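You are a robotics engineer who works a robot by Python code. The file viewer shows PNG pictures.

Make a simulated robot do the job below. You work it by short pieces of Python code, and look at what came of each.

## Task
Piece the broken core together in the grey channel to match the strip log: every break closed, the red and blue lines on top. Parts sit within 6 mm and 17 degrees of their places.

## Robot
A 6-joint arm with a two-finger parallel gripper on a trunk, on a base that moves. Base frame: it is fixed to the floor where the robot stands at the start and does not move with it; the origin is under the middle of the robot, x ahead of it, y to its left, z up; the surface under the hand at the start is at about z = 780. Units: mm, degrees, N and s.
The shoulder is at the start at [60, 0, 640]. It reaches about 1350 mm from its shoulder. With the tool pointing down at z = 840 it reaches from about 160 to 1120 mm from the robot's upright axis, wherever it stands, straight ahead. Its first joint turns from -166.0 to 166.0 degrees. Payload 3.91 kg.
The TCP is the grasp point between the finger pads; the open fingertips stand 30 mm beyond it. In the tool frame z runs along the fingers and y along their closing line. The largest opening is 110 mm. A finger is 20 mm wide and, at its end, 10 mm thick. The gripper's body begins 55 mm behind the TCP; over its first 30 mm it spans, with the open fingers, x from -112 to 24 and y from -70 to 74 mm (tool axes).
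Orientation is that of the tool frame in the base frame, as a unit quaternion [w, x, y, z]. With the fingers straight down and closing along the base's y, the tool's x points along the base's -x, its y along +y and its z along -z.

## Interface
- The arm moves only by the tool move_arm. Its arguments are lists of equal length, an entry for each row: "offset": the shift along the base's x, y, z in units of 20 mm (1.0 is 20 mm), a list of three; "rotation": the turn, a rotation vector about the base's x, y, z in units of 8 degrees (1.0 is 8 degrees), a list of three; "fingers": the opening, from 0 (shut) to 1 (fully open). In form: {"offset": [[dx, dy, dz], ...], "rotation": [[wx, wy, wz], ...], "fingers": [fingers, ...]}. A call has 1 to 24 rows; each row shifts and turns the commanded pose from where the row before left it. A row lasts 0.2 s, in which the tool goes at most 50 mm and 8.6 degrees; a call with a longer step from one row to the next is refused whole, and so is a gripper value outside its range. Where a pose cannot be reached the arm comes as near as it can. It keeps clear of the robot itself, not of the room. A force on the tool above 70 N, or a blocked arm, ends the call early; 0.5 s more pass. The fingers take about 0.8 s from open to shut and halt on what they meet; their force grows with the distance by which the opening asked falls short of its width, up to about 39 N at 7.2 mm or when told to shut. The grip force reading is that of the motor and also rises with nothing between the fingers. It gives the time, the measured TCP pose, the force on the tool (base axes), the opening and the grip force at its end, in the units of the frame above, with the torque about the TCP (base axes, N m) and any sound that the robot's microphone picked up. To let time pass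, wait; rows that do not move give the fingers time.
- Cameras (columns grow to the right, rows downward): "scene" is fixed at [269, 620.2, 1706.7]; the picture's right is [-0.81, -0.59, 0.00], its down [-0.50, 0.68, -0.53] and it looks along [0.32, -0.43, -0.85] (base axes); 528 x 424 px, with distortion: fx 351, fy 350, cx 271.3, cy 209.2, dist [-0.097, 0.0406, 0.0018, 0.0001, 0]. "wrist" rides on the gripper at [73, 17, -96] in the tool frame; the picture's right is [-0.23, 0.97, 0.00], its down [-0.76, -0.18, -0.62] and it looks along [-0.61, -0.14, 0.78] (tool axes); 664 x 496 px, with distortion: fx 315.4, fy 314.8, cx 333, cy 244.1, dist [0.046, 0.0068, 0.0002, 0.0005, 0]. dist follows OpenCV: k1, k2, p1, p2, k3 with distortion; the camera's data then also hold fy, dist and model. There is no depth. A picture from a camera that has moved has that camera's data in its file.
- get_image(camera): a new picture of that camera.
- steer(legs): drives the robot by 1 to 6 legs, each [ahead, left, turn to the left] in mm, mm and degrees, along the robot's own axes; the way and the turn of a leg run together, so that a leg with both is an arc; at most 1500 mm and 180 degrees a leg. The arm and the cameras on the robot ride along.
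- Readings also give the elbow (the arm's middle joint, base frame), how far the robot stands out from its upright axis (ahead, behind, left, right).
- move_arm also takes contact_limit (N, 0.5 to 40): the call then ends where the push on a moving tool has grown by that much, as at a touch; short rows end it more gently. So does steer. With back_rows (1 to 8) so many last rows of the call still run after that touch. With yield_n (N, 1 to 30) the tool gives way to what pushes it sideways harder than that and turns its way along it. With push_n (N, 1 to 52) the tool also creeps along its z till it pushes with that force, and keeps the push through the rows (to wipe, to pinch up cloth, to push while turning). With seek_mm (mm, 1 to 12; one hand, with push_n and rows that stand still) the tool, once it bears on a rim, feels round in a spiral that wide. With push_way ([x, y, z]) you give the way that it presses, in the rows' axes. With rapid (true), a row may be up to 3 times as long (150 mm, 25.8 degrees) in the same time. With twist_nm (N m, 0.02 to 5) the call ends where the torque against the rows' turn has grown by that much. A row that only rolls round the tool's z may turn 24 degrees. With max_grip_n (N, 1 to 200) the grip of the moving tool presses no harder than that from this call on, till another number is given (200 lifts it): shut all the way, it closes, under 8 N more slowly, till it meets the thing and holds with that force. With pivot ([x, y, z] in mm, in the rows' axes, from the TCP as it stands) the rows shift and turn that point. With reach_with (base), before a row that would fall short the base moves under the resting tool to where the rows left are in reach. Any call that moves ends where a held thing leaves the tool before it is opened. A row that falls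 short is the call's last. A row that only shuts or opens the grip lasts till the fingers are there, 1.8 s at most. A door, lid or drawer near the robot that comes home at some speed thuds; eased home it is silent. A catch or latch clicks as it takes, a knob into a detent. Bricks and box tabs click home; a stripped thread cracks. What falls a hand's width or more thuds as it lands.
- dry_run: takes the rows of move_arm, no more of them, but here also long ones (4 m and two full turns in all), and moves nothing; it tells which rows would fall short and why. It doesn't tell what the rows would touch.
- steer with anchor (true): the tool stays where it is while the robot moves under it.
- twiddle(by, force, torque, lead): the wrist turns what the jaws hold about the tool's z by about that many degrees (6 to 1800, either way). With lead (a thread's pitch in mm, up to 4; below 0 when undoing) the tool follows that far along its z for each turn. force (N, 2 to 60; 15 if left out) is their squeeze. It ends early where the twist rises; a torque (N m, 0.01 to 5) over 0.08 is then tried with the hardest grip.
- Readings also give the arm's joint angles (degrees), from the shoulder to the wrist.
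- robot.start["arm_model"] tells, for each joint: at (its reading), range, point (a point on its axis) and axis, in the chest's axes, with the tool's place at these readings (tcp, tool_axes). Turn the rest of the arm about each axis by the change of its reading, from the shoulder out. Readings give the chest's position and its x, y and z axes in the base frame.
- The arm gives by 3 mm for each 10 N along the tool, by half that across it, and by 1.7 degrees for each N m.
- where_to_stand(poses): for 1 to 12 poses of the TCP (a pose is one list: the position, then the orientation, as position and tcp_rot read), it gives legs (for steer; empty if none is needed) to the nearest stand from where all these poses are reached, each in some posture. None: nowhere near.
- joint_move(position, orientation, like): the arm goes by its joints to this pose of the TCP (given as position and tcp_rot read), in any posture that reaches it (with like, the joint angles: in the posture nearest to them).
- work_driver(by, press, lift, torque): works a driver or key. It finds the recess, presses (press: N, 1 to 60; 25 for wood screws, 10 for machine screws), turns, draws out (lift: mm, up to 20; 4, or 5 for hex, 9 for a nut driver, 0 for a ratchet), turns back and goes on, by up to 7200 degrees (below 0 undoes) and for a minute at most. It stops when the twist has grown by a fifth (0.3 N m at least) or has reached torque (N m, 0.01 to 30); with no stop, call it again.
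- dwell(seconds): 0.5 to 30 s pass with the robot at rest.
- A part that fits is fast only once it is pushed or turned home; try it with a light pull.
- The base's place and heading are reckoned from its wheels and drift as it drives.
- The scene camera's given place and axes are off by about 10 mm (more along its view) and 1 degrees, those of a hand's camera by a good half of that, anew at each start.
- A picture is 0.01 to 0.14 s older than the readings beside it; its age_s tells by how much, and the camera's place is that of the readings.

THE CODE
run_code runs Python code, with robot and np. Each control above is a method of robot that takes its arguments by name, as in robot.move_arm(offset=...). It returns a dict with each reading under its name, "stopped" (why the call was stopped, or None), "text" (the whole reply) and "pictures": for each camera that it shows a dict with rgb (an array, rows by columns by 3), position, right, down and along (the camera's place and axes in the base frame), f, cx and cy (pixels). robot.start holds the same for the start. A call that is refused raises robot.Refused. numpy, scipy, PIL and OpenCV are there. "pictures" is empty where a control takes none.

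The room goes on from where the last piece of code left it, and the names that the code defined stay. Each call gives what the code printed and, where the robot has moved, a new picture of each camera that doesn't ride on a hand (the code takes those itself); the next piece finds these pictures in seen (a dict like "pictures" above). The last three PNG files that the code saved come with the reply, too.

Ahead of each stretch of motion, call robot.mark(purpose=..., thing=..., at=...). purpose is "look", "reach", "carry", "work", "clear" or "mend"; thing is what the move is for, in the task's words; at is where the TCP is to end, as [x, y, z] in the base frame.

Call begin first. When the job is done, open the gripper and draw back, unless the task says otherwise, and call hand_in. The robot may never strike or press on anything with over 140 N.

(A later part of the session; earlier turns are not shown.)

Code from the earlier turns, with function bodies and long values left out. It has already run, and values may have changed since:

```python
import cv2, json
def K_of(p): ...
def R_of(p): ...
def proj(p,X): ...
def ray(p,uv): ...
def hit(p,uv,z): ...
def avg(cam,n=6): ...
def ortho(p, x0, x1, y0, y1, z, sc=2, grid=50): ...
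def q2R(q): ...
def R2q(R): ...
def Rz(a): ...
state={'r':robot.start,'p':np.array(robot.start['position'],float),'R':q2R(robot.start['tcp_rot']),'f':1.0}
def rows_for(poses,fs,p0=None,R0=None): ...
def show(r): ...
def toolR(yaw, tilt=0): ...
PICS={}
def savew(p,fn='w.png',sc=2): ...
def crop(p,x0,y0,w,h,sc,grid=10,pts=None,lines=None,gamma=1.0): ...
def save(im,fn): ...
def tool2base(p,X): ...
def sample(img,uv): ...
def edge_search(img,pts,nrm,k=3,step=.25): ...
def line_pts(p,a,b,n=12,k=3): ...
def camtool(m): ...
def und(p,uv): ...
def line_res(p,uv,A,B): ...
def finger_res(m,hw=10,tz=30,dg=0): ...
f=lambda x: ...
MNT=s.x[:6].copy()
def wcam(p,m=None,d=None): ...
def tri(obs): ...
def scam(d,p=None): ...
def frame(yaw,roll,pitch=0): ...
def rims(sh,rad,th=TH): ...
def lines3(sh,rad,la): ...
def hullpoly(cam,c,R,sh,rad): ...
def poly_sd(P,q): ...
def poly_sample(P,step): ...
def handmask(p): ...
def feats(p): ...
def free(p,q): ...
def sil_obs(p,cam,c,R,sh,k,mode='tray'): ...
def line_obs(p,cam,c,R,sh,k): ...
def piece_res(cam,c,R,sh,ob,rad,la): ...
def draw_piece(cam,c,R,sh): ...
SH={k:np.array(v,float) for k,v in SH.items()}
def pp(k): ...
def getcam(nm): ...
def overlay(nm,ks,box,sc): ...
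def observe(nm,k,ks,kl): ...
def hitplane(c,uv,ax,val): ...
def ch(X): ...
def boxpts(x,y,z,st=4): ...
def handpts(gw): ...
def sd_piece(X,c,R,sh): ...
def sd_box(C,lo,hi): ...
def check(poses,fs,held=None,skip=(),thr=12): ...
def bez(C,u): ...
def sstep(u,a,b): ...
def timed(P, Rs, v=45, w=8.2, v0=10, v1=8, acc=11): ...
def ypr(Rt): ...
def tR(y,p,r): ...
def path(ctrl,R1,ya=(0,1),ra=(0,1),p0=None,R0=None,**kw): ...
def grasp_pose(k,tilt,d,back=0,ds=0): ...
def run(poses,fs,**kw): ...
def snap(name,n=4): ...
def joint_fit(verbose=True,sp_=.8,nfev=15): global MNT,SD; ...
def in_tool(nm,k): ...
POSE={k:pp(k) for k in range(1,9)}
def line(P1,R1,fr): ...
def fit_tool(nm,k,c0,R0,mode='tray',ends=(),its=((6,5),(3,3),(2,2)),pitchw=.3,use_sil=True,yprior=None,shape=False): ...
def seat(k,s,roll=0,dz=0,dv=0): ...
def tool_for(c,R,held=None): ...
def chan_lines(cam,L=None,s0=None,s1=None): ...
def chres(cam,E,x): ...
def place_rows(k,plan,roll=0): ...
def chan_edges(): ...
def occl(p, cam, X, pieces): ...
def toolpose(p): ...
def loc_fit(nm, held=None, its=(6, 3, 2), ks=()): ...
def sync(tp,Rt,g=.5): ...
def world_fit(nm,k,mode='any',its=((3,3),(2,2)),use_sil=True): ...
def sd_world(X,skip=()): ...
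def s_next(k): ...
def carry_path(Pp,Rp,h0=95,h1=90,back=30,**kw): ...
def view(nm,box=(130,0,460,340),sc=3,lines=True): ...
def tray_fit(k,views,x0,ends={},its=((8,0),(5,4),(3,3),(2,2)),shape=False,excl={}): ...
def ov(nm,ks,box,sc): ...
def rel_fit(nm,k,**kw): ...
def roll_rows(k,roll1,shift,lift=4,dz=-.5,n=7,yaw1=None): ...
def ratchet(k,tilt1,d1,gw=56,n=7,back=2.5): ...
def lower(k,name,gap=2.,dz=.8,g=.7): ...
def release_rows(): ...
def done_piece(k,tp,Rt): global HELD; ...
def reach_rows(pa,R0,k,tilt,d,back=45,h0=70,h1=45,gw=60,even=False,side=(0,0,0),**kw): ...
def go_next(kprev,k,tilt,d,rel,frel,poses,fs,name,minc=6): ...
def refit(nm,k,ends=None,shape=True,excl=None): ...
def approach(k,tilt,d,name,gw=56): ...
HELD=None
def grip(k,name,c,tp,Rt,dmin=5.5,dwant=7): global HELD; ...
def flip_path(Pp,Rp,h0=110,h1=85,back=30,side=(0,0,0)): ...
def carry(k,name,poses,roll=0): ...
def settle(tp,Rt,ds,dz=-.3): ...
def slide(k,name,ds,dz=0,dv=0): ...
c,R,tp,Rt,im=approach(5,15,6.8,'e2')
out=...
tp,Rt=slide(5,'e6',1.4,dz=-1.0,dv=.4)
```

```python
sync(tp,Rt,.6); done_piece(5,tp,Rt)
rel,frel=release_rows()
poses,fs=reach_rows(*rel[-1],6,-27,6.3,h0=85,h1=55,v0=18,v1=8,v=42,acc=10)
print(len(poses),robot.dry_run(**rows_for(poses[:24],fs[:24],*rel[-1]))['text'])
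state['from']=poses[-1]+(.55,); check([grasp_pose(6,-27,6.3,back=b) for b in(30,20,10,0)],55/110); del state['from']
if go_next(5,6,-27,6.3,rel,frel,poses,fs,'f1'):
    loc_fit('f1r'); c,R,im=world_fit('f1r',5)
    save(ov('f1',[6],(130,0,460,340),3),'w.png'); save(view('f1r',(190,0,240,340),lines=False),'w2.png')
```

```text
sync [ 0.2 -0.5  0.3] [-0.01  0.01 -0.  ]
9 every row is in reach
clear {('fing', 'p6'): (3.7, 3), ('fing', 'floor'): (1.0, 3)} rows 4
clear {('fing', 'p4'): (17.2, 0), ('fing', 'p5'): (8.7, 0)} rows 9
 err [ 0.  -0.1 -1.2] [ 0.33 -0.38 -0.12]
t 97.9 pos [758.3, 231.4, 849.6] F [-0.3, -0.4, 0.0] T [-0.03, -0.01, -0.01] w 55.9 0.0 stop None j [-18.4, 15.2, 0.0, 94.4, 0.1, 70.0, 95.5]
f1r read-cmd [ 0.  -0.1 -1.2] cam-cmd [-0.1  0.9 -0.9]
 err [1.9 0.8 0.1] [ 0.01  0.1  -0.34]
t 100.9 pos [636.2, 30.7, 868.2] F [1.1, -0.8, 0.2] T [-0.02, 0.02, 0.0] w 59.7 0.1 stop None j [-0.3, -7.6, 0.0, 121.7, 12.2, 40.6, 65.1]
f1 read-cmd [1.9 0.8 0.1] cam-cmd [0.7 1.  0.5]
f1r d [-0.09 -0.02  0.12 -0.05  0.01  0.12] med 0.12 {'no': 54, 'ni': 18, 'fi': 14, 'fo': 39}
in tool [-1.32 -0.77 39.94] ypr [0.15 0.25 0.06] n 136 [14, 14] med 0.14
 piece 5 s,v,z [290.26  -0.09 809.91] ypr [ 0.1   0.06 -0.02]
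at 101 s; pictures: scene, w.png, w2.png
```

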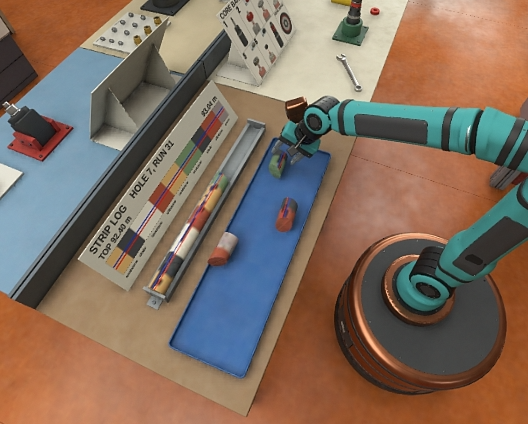

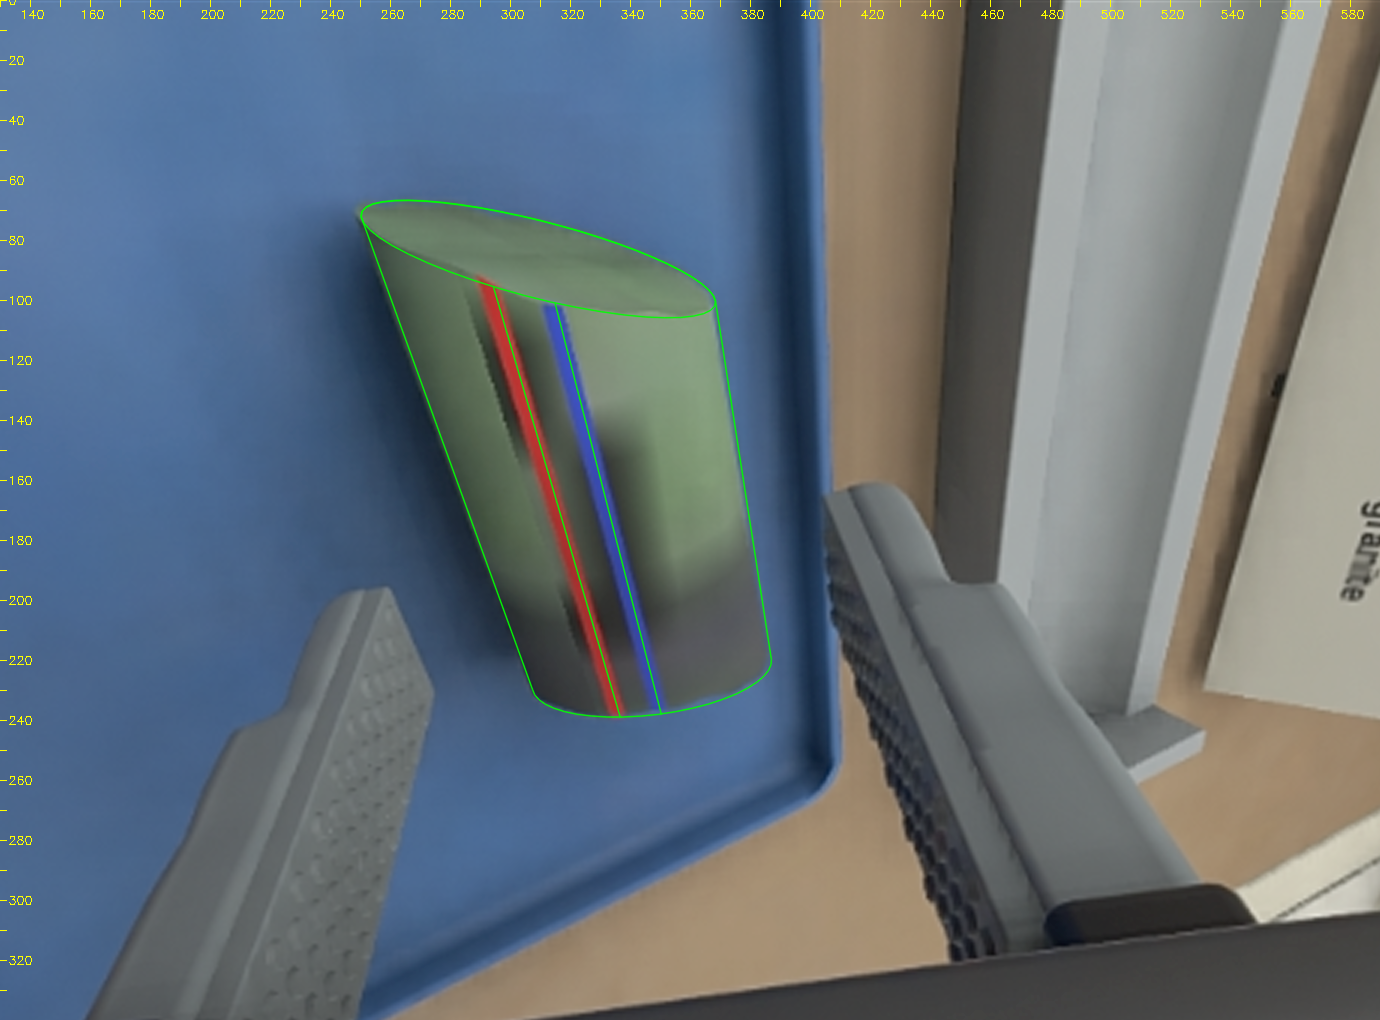

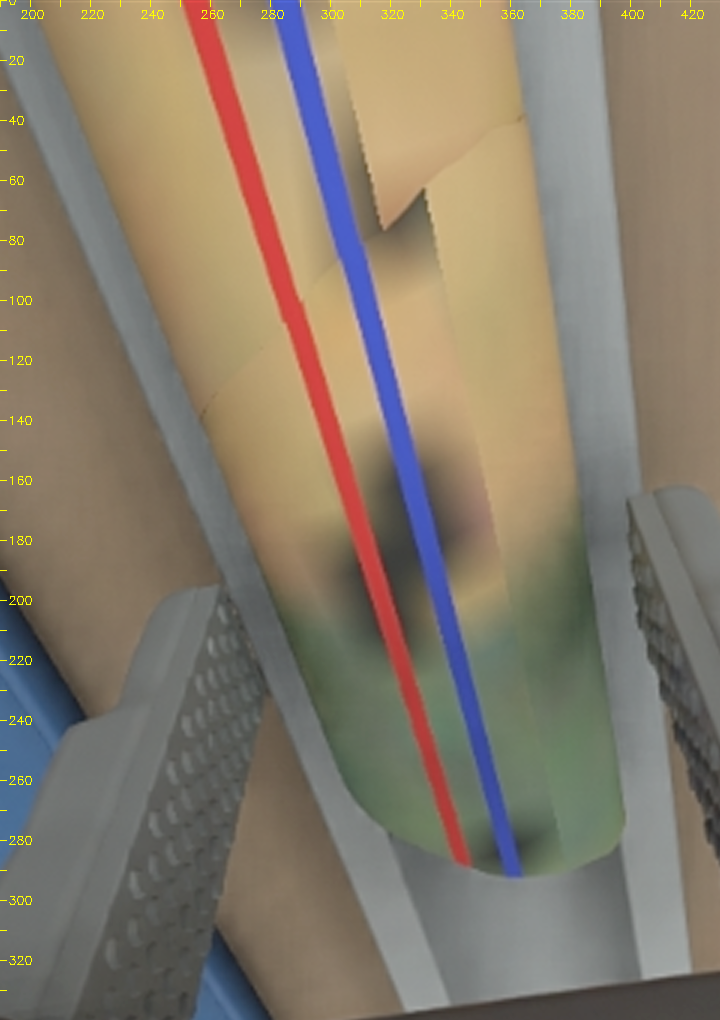

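```python
POSE[5]=seat(5,290.5)
tp,Rt=refit('f1',6); print(SH[6])
sync(tp,Rt,.7)
c,R,tp,Rt,im=approach(6,-27,5.3,'f2',gw=55)
out=None
if abs(c[1])<3 and 21<c[2]<28:
    ok=grip(6,'f3',c,tp,Rt,dmin=5.6,dwant=6.7); print(ok)
    if ok:
        Pp,Rp=tool_for(*seat(6,s_next(6)-10,dz=22)); poses,us=carry_path(Pp,Rp,h0=85,h1=55,back=35,v0=4,v1=6,v=30,acc=6)
        out=carry(6,'f4',poses)
else: save(im,'w.png')
```

```text
6 [663.7   39.79 108.29 -29.92] dshape [-0.11  -0.006  0.005 -0.    -0.001] dcam [-0.   0.   0.6] s,v [125.5 134.4]
[38.491084    0.49051247  0.04256948  0.09854076  0.29140993]
 sync [1.3 0.9 0.9] [ 0.01  0.1  -0.34]
clear {('fing', 'p6'): (3.5, 3), ('fing', 'floor'): (1.9, 4)} rows 5
 err [ 0.4  0.1 -0.1] [ 0.51 -0.25 -0.03]
t 102.2 pos [653.5, 36.4, 828.8] F [0.0, 0.6, 0.8] T [-0.01, 0.01, -0.02] w 54.8 0.1 stop None j [-0.7, -4.5, 0.0, 123.3, 14.2, 35.7, 62.9]
f2 read-cmd [ 0.4  0.1 -0.1] cam-cmd [-0.8 -0.6  1.1]
in tool [-0.59  0.91 25.17] ypr [ 0.18  0.33 -2.71] n 142 [14, 14] med 0.15
 hand by piece - by reading [-1.1  0.3 -0.6]
 sync [-1.3  0.  -0.1] [ 0.51 -0.25 -0.03]
 err [1.3 0.1 1.5] [-0.32  0.03  0.26]
t 103.6 pos [653.9, 36.7, 828.6] F [-0.9, -2.5, 5.2] T [0.05, -0.01, -0.02] w 46.8 38.9 stop None j [-0.7, -4.4, 0.0, 123.2, 14.0, 35.7, 62.7]
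f3 read-cmd [1.3 0.1 1.5] cam-cmd [1.2 0.3 2. ]
in tool [-0.53 -0.07 23.91] ypr [ 0.19  0.21 -1.78] n 113 [14, 14] med 0.14
 hand by piece - by reading [-0.6 -0.  -0.7]
 sync [0.6 0.2 1. ] [-0.32  0.03  0.26]
True
clear {('fing', 'floor'): (4.5, 0), ('held', 'floor'): (1.5, 0), ('held', 'chan'): (12.2, 10), ('held', 'p5'): (9.7, 10), ('fing', 'p5'): (19.8, 10)} rows 11
 err [1.1 0.8 0.1] [-0.13 -0.36  0.12]
t 106.4 pos [779.8, 143.8, 856.0] F [-0.3, -0.2, -3.1] T [0.0, -0.01, 0.0] w 46.8 39.8 stop None j [-11.3, 15.3, 0.0, 93.6, -0.1, 72.3, 88.5]
f4 read-cmd [1.1 0.8 0.1] cam-cmd [-0.1  0.4  0.6]
f4 d [-0.3  -0.07  0.06 -0.09  0.01  0.15] med 0.2 {'no': 22, 'ni': 12, 'fi': 16, 'fo': 20}
 held s,v,z [200.16  -0.42 832.39] ypr [ 0.26  0.29 -0.28]
at 106 s; pictures: scene, g.png, w.png
```

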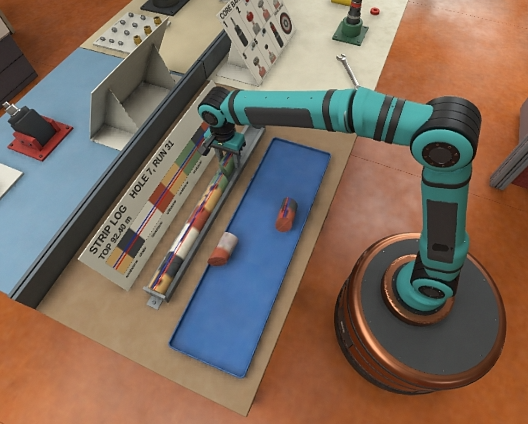

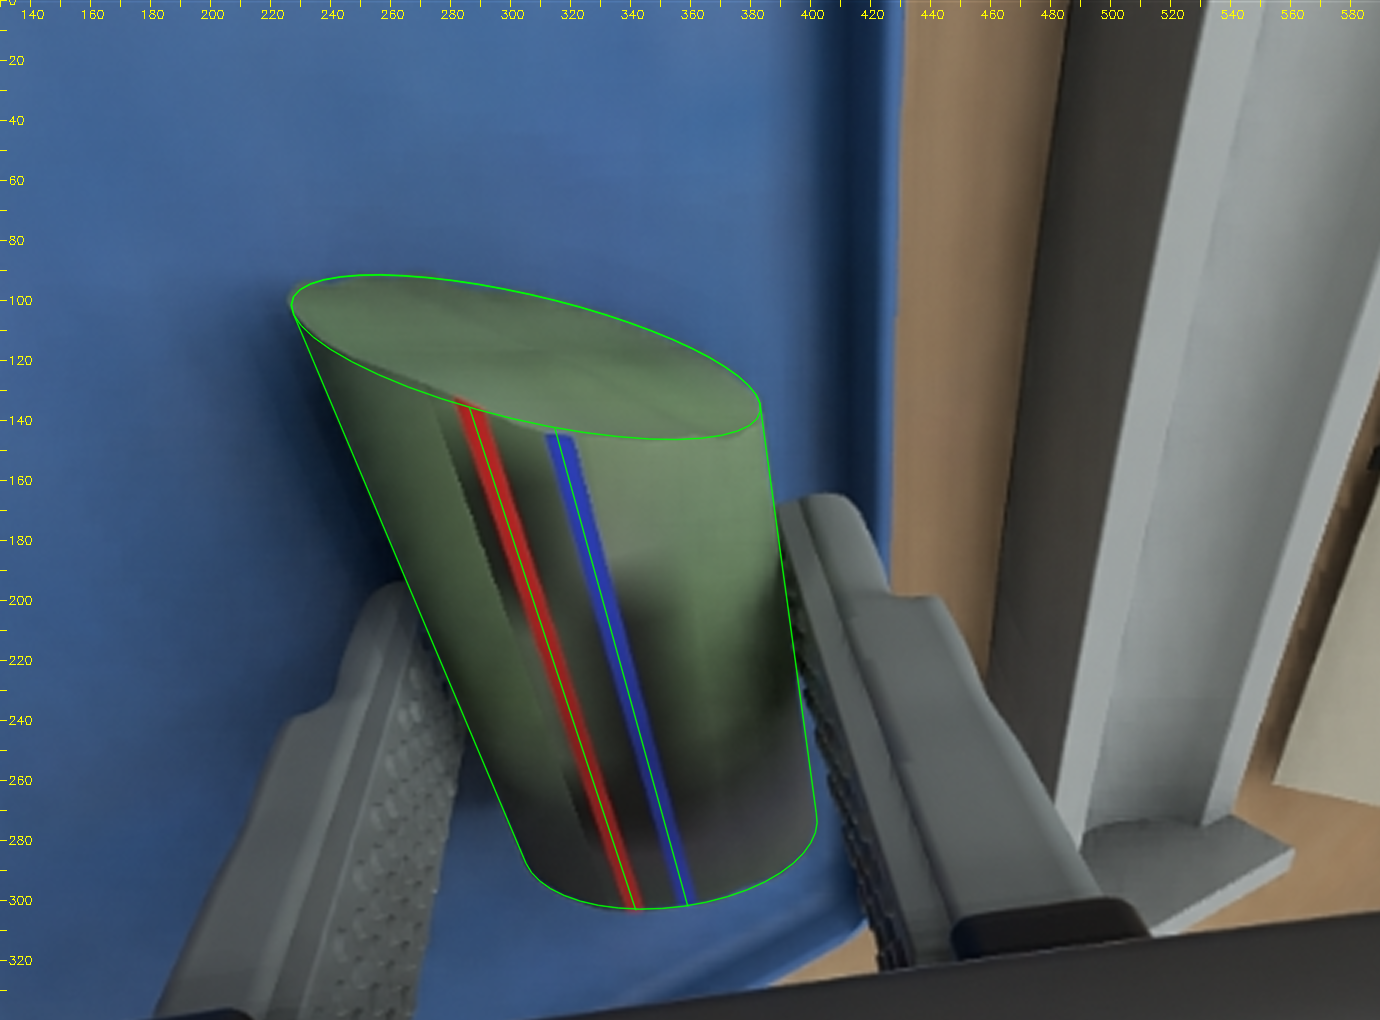

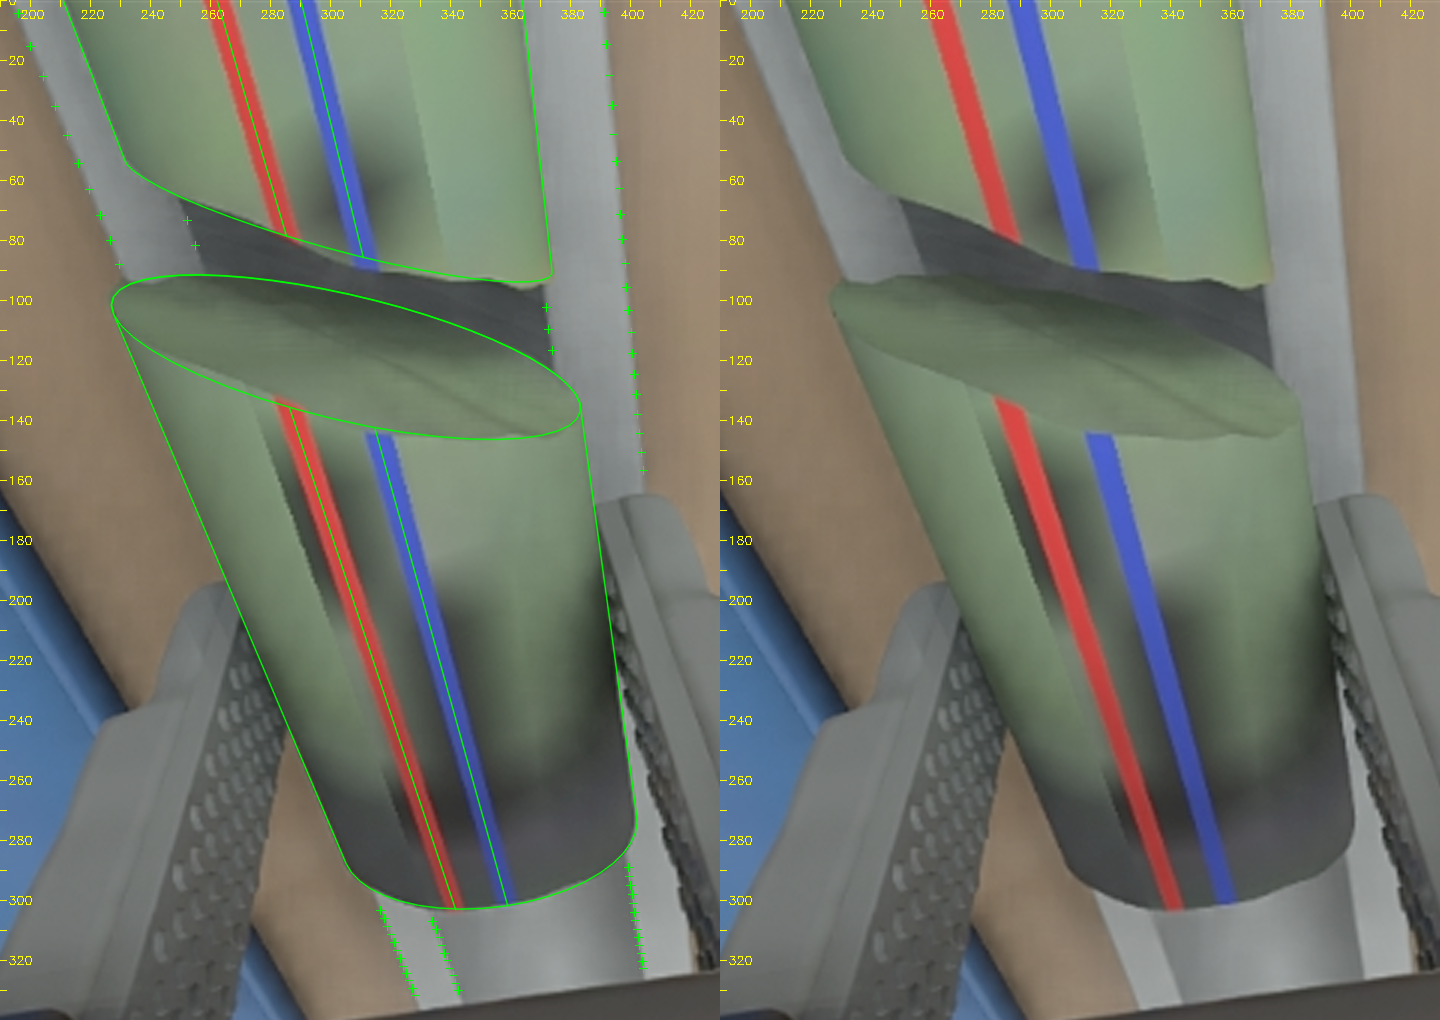

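```python
tp,Rt=out
tp,Rt=lower(6,'f5',gap=1.8,dz=.3)
```

```text
sync [0.2 0.6 0.4] [-0.22 -0.34  0.26]
clear {('held', 'p5'): (1.2, 5), ('held', 'chan'): (0.4, 5), ('fing', 'chan'): (2.2, 5), ('held', 'floor'): (3.2, 5)} rows 6
 err [ 0.1  0.3 -0.1] [-0.22  0.45  0.12]
t 108.5 pos [777.0, 151.2, 834.1] F [0.8, 0.0, -2.1] T [-0.01, -0.04, -0.02] w 46.8 38.8 stop stopped in row 7: the force on the tool changed by as much as was asked; the commanded pose now lies on the row's line, as far along as the tool got j [-11.9, 16.1, 0.0, 95.0, 0.1, 70.9, 89.0]
f5 read-cmd [0. 0. 0.] cam-cmd [-1.   0.2  1.4]
f5 d [ 0.05  0.01 -0.71 -0.03  0.01  0.19] med 0.18 {'no': 43, 'ni': 10, 'fi': 12, 'fo': 17}
 held s,v,z [208.29   0.43 810.22] ypr [0.3  0.14 0.5 ]
 shut at s 209.8
at 109 s; pictures: scene, w.png
```

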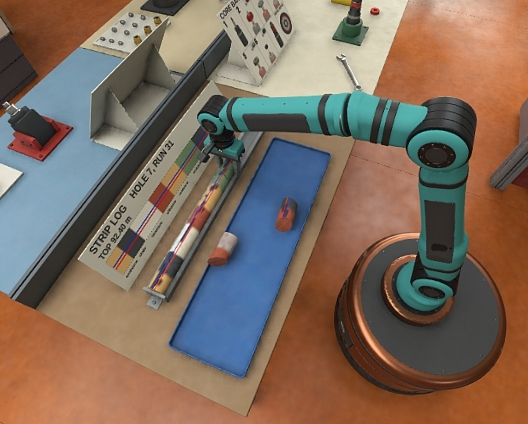

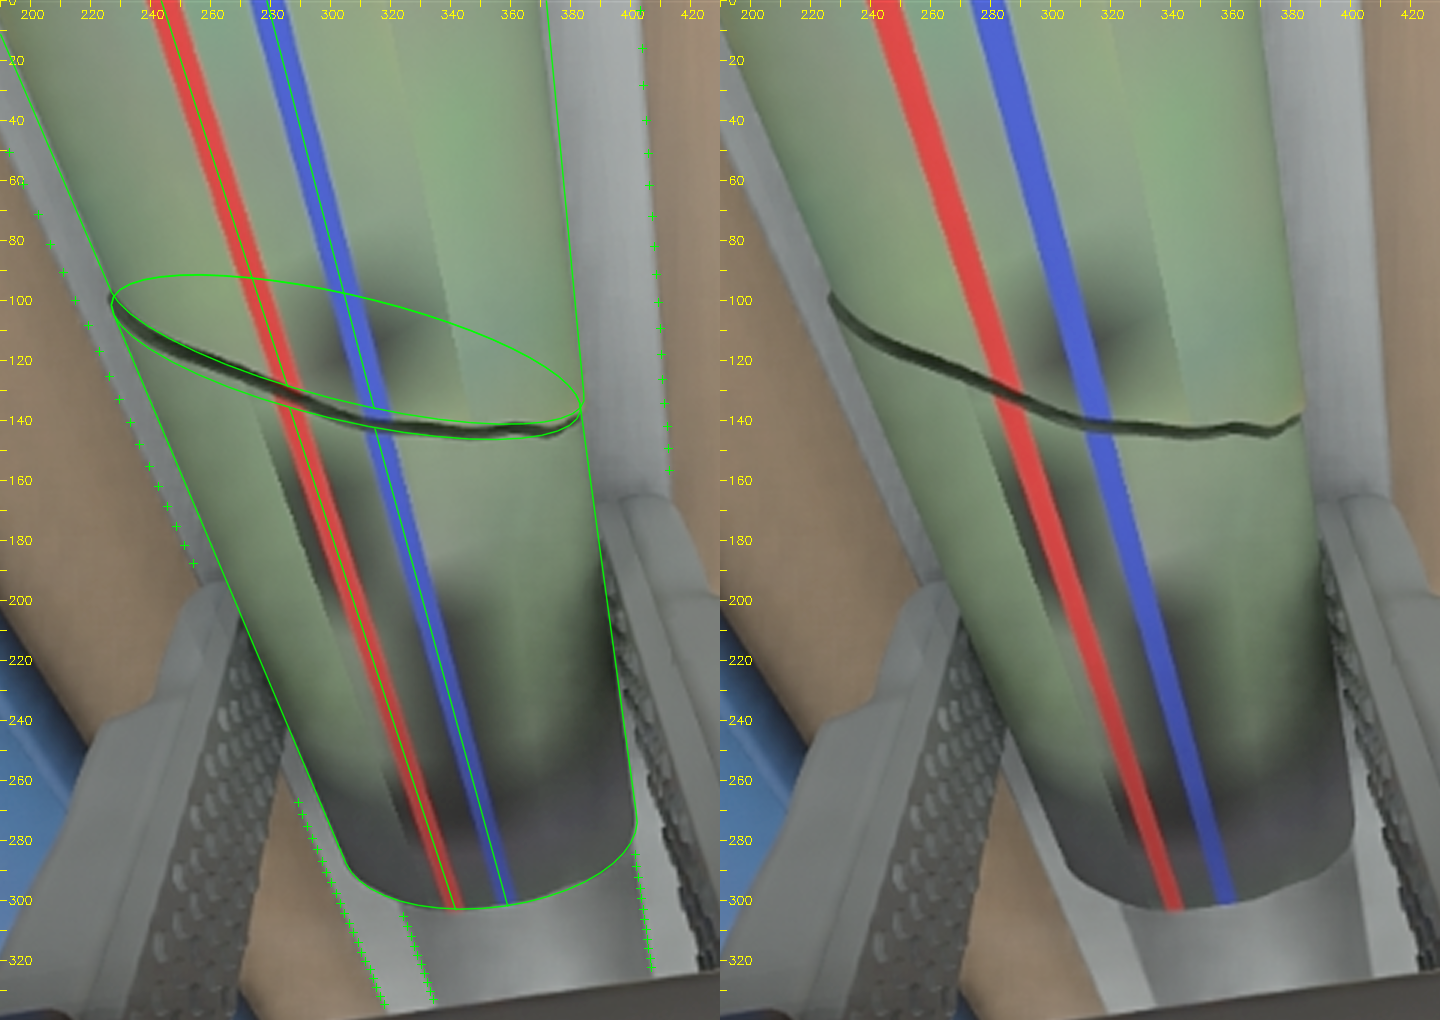

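```python
tp,Rt=slide(6,'f6',1.7,dz=-.1,dv=-.3)
```

```text
sync [-0.5  0.1  0. ] [-0.03  0.01  0.19]
 err [ 0.4 -0.4  0.7] [ 0.03 -0.01 -0.19]
t 109.2 pos [776.9, 152.6, 834.7] F [0.6, 0.8, -2.2] T [-0.08, 0.0, 0.0] w 46.8 39.4 stop None j [-12.0, 16.1, 0.0, 94.9, 0.0, 70.9, 89.1]
f6 read-cmd [ 0.4 -0.4  0.7] cam-cmd [-0.2 -0.6  1.6]
f6 d [ 0.11  0.02 -1.22 -0.06  0.    0.15] med 0.16 {'no': 42, 'ni': 10, 'fi': 12, 'fo': 16}
 held s,v,z [209.48  -0.02 810.06] ypr [0.27 0.17 0.5 ]
at 109 s; pictures: scene, w.png
```

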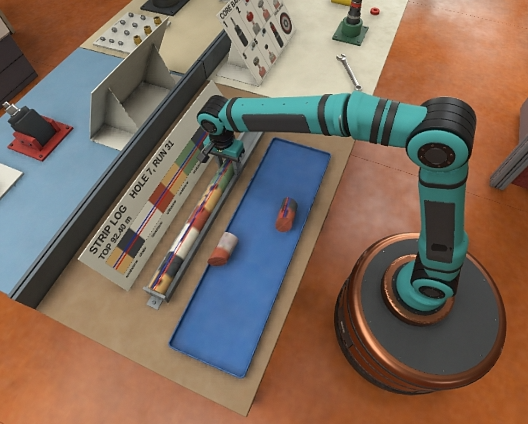

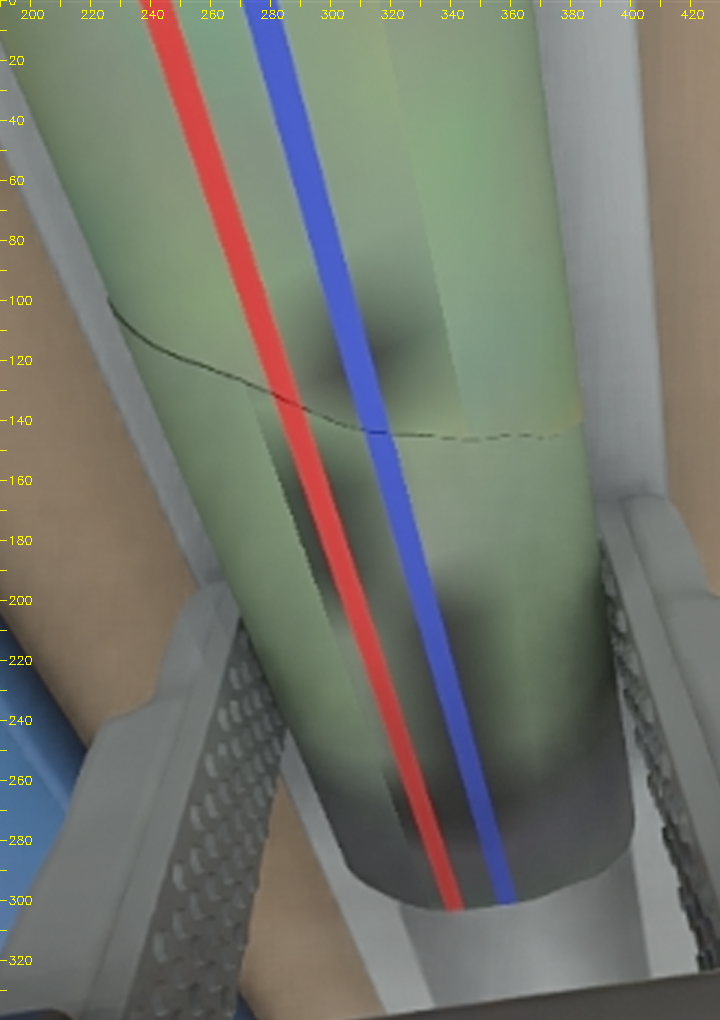

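```python
keep=(tp.copy(),Rt)
for n in('a6','b0','a7','a8'): PICS[n].setdefault('d',np.zeros(6))
G=lambda n:wcam(PICS[n],d=PICS[n].get('d'))
# lower corner of log band edges
for nm,obs in [('top',[('a6',(561,3.5)),('b0',(591.5,25.5))]),('y/d',[('a6',(535,137.7)),('b0',(558,157))]),('d/w',[('a6',(517.5,237.5)),('b0',(536.5,254))]),('r/m',[('a1',(59.5,162))]),('end',[('a1',(5.5,102))])]:
    if len(obs)>1:
        X,e=tri([(G(n),uv) for n,uv in obs]); print(nm,np.round(ch(X),1),e)
    print(nm,[np.round(ch(hit(G(n),[uv],818.3))[0],1) for n,uv in obs])
print('d/r',np.round(ch(hit(G('a1'),[(121,229)],818.3)),1))
print('g/y,y/r,r/w',np.round(ch(hit(G('a2'),[(83,99.7),(136,181.7),(167,230.5)],818.3)),1))
tp_,Rt_=loc_fit('c1',its=(6,3,2))
save(crop(PICS['c1'],0,220,180,170,6,lines=draw_piece(G('c1'),*POSE[1],SH[1])+chan_lines(G('c1'),s0=500),gamma=.8),'w.png'); print(ch(POSE[1][0]))
tp,Rt=keep
```

```text
top [[645.2 -99.1 823.6]] [0.1, 0.1]
top [array([ 644.3, -103.5,  818.3]), array([ 643.6, -103.8,  818.3])]
y/d [[596.4 -99.2 823.7]] [0.3, 0.3]
y/d [array([ 593.5, -103.8,  818.3]), array([ 592.5, -103.8,  818.3])]
d/w [[539.2 -98.  825.4]] [0.3, 0.3]
d/w [array([ 532.1, -104. ,  818.3]), array([ 530.7, -104.3,  818.3])]
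r/m [array([  55.3, -105.8,  818.3])]
end [array([   3.9, -103.9,  818.3])]
d/r [[ 133.9 -106.   818.3]]
g/y,y/r,r/w [[ 293.8 -109.   818.3]
 [ 376.  -110.6  818.3]
 [ 445.4 -111.6  818.3]]
c1 d [ 1.14  0.26 -3.22 -0.01  0.01  0.04] med 0.49 {'no': 24, 'ni': 17, 'tin': 4, 'tout': 10, 'tn': 4}
[[607.10557027  -0.         810.        ]]
at 109 s; pictures: w.png
```

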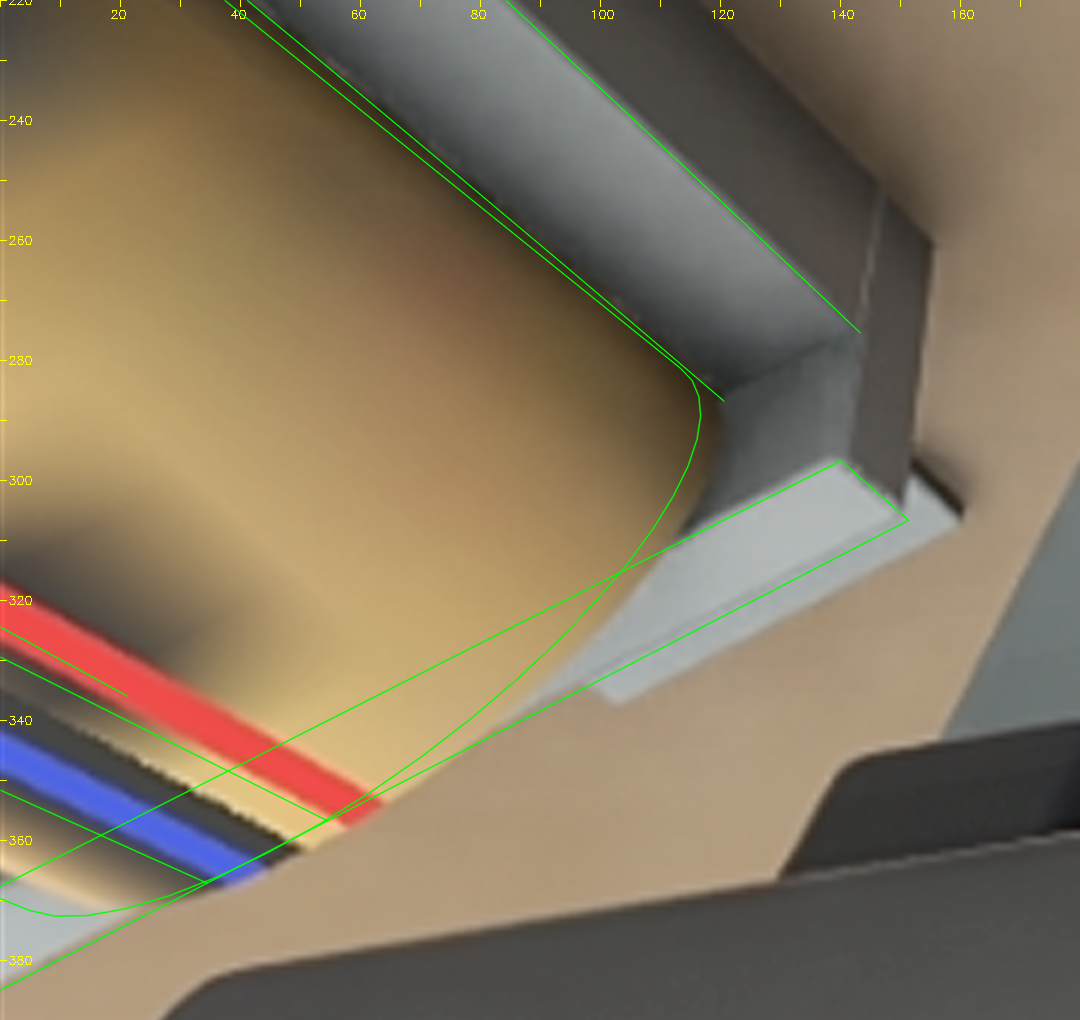

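```python
def unwrap(nm,k,c,R,cam,sc=4):
    e=np.arange(60,-60,-1/sc); th=np.radians(np.arange(75,-75,-1.)); E,T=np.meshgrid(e,th)
    X=np.stack([E,23.8*np.sin(T),23.8*np.cos(T)],-1); uv=proj(cam,c+R.apply(X.reshape(-1,3))).reshape(X.shape[:2]+(2,)).astype(np.float32)
    im=cv2.remap(PICS[nm]['rgb'],uv[...,0],uv[...,1],cv2.INTER_LINEAR); im=(255*(im/255.)**.7).astype(np.uint8); return cv2.resize(im,None,fx=2,fy=1.3)
LOGB=[645.2,596.4,537.7,442.9,375.9,296.3,196.3,134.5,54.9,4.2]
cen={1:608.9,2:532.3,3:452.2,4:370.1,5:290.5,6:209.5}; ims=[]
for k,nm in((1,'b0'),(2,'c1r'),(3,'d1r'),(4,'e1r'),(5,'f1r'),(6,'f6')):
    if k==6: c,R=HELD[1],HELD[2]
    else:
        p=PICS[nm]; t_,R_=toolpose(p); c0,R0=seat(k,607.1 if k==1 else cen[k]); c,R,_=fit_tool(nm,k,R_.inv().apply(c0-t_),R_.inv()*R0,mode='any',its=((3,3),(2,2)))
    im=unwrap(nm,k,c,R,camtool(MNT))
    for e in range(-50,51,10): cv2.line(im,((60-e)*8,0),((60-e)*8,8),(255,255,0),1); cv2.putText(im,'%.0f'%(cen[k]+e),((60-e)*8-12,20),0,.4,(255,255,0),1)
    x=int((60-(LOGB[k]-cen[k]))*8); cv2.line(im,(x,25),(x,195),(0,255,0),1); ims.append(im)
save(np.vstack(ims),'w.png')
```

```text
in tool [-2.44  0.53 45.59] ypr [-0.25  0.3   9.87] n 114 [14, 14] med 0.13
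in tool [-0.72 -0.84 42.04] ypr [-0.45 -0.19  2.84] n 95 [14, 14] med 0.18
in tool [ 0.75 -1.78 38.12] ypr [ 0.67 -0.4   0.29] n 149 [14, 14] med 0.12
in tool [ 0.6   1.23 41.84] ypr [-0.26 -0.3   3.23] n 142 [14, 14] med 0.15
in tool [-1.33 -0.77 39.99] ypr [ 0.14  0.29 -0.02] n 137 [14, 14] med 0.14
at 109 s; pictures: w.png
```

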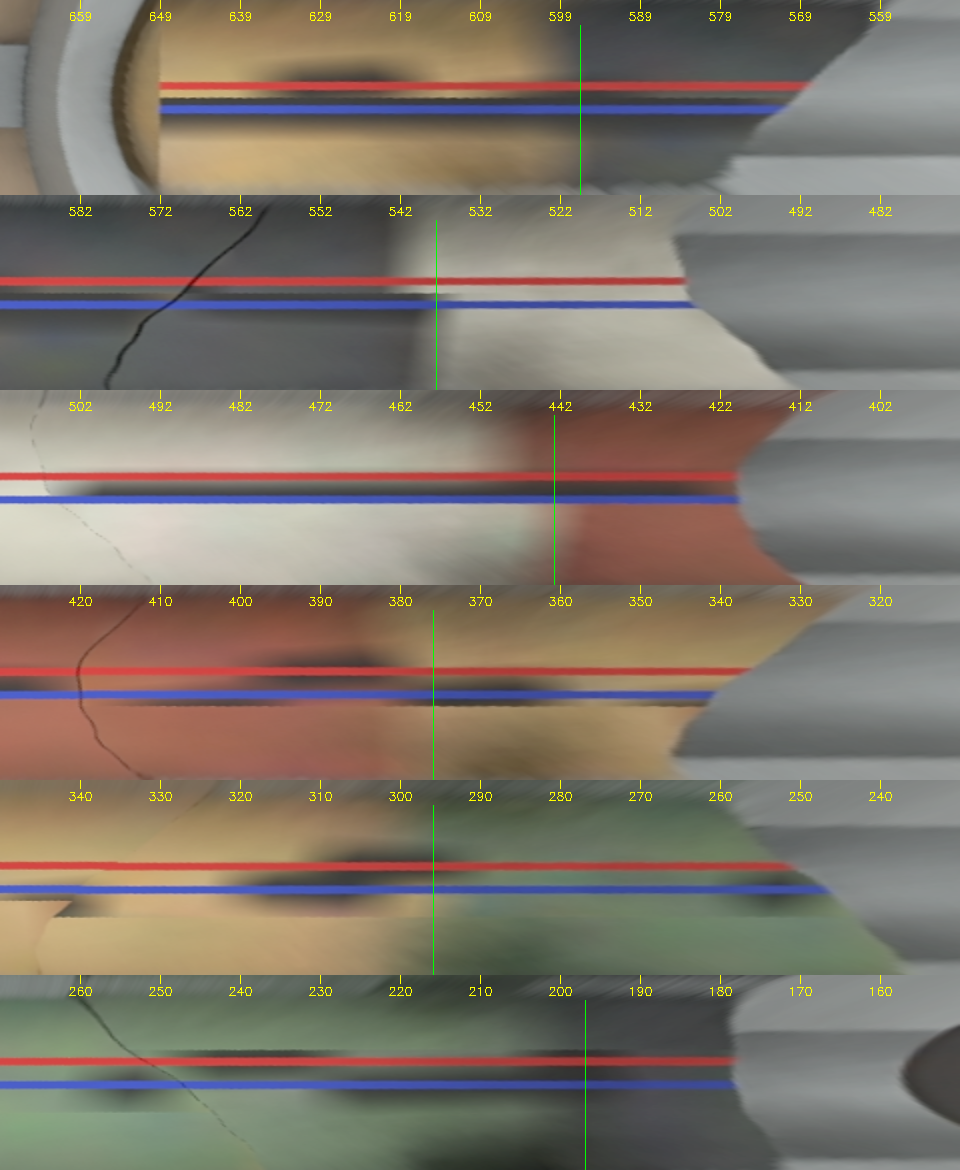

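```python
sync(tp,Rt,.6); done_piece(6,tp,Rt)
rel,frel=release_rows()
poses,fs=reach_rows(*rel[-1],7,-15,7,even=True,h0=115,h1=55,w=8.55,v0=26,v1=18,acc=24)
print(len(poses),robot.dry_run(**rows_for(poses[:24],fs[:24],*rel[-1]))['text'])
state['from']=poses[-1]+(.55,); check([grasp_pose(7,-15,7,back=b) for b in(30,20,10,0)],56/110); del state['from']
if len(poses)<=24 and go_next(6,7,-15,7,rel,frel,poses,fs,'g1'):
    loc_fit('g1r'); c,R,im=world_fit('g1r',6)
    save(ov('g1',[7,8],(130,0,460,340),3),'w.png'); save(view('g1r',(190,0,240,340),lines=False),'w2.png')
```

```text
sync [ 0.3 -0.5 -0.1] [-0.03 -0.01 -0.03]
23 every row is in reach
clear {('fing', 'p7'): (4.2, 3), ('fing', 'floor'): (7.0, 3)} rows 4
clear {('fing', 'p5'): (11.4, 0), ('fing', 'p6'): (8.6, 0)} rows 23
 err [-0.   0.3  0.4] [ 0.26 -0.47 -0.17]
t 110.7 pos [777.3, 153.2, 852.4] F [0.6, 0.7, 0.5] T [-0.01, -0.01, 0.03] w 55.7 0.1 stop None j [-12.0, 15.5, 0.0, 93.8, 0.2, 72.2, 89.0]
g1r read-cmd [-0.   0.3  0.4] cam-cmd [-1.4 -0.9  1. ]
 err [-0.5  0.6  0.8] [-0.42  0.34 -0.04]
t 115.8 pos [547.0, 189.6, 873.3] F [0.0, -1.0, 0.4] T [-0.03, -0.02, -0.03] w 59.6 0.1 stop None j [-21.2, 0.2, 0.0, 111.5, 0.3, 83.5, -88.0]
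g1 read-cmd [-0.5  0.6  0.8] cam-cmd [-2.   0.2  0.1]
g1r d [-0.08 -0.02 -0.65 -0.    0.02  0.15] med 0.14 {'no': 62, 'ni': 20, 'fi': 21, 'fo': 35}
in tool [-0.17  0.34 41.32] ypr [-0.05  0.16 -1.36] n 109 [14, 14] med 0.1
 piece 6 s,v,z [210.05   0.11 810.7 ] ypr [ 0.03 -0.05  0.43]
at 116 s; pictures: scene, w.png, w2.png
```

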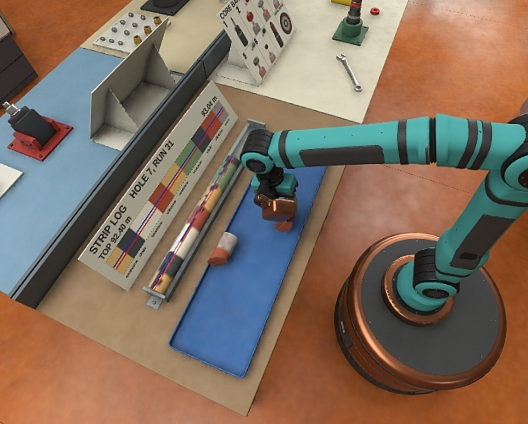

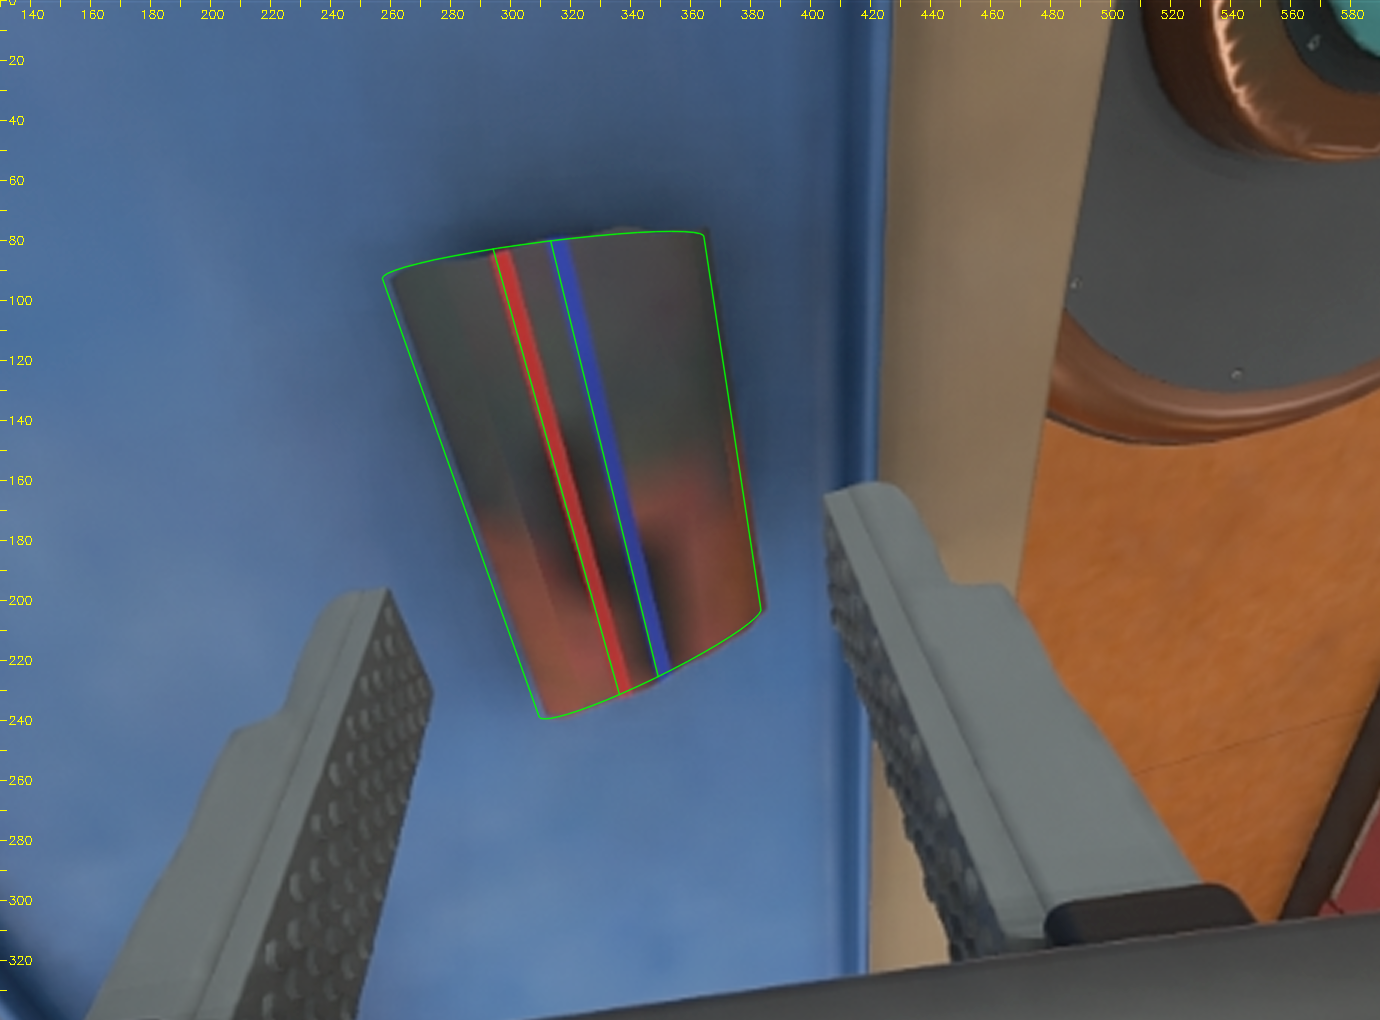

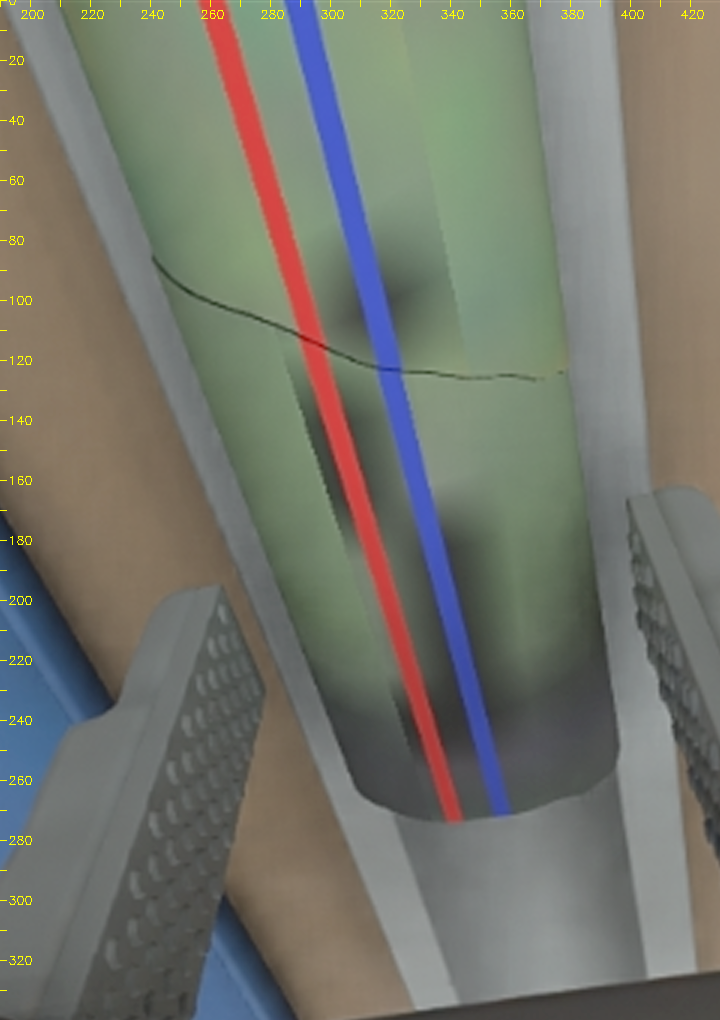

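```python
POSE[6]=seat(6,209.7)
tp,Rt=refit('g1',7); print(SH[7])
sync(tp,Rt,.7)
c,R,tp,Rt,im=approach(7,-15,7,'g2')
out=None
if abs(c[1])<3 and 20<c[2]<27:
    ok=grip(7,'g3',c,tp,Rt,dmin=5.8,dwant=7); print(ok)
    if ok:
        Pp,Rp=tool_for(*seat(7,s_next(7)-9,dz=24)); poses,us=flip_path(Pp,Rp,h0=95,h1=95,back=45)
        out=carry(7,'g4',poses)
else: save(im,'w.png')
```

```text
7 [529.68 183.12 -70.55 -15.12] dshape [ 0.118 -0.008  0.001  0.    -0.008] dcam [0.  0.  0.2] s,v [295.3 232.8]
[37.3293966   0.09836128  0.29586013 -0.29132692  0.47151606]
 sync [-1.3  0.4  0.7] [-0.42  0.34 -0.04]
clear {('fing', 'p7'): (4.2, 4), ('fing', 'floor'): (7.0, 4)} rows 5
 err [ 0.9 -1.8  0.6] [-0.19  0.05 -0.21]
t 117.1 pos [536.2, 183.3, 829.7] F [0.2, 0.1, -0.5] T [0.01, -0.01, -0.05] w 55.8 0.1 stop None j [-21.0, 0.4, 0.0, 116.1, 0.3, 78.4, -88.2]
g2 read-cmd [ 0.9 -1.8  0.6] cam-cmd [-0.3 -0.6  0.4]
in tool [-1.06 -0.87 23.79] ypr [0.11 0.03 0.22] n 125 [14, 14] med 0.17
 hand by piece - by reading [-0.5  0.   0.5]
 sync [-0.2 -1.2  1. ] [-0.19  0.05 -0.21]
 err [ 2.1  1.4 -1.1] [-0.04  0.15 -0.1 ]
t 118.6 pos [537.0, 185.3, 828.2] F [-1.3, -0.7, 1.2] T [0.02, 0.07, -0.04] w 46.7 39.1 stop None j [-21.1, 0.6, 0.0, 116.0, 0.3, 78.5, -88.1]
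g3 read-cmd [ 2.1  1.4 -1.1] cam-cmd [-0.4  1.4 -0.8]
in tool [ 0.19  0.   22.06] ypr [0.18 0.29 0.48] n 98 [14, 14] med 0.13
 hand by piece - by reading [-0.6 -0.1 -0.2]
 sync [ 0.2  1.4 -1.2] [-0.04  0.15 -0.1 ]
True
clear {('fing', 'floor'): (9.0, 0), ('held', 'floor'): (1.5, 0), ('held', 'p6'): (15.3, 22), ('held', 'chan'): (12.8, 22)} rows 23
 err [ 1.8  0.9 -0.7] [-0.21  0.25  0.42]
t 123.8 pos [796.5, 70.0, 855.4] F [0.4, -0.5, -1.9] T [-0.01, 0.02, -0.03] w 46.7 38.8 stop None j [-5.3, 15.3, 0.0, 93.8, 0.2, 70.6, 82.1]
g4 read-cmd [ 1.8  0.9 -0.7] cam-cmd [-0.6 -1.3 -0.8]
g4 d [-0.27 -0.06 -0.79 -0.07  0.01  0.22] med 0.17 {'no': 23, 'ni': 16, 'fi': 21, 'fo': 20}
 held s,v,z [124.5   -0.14 832.49] ypr [0.64 0.21 0.32]
at 124 s; pictures: scene, g.png, w.png
```

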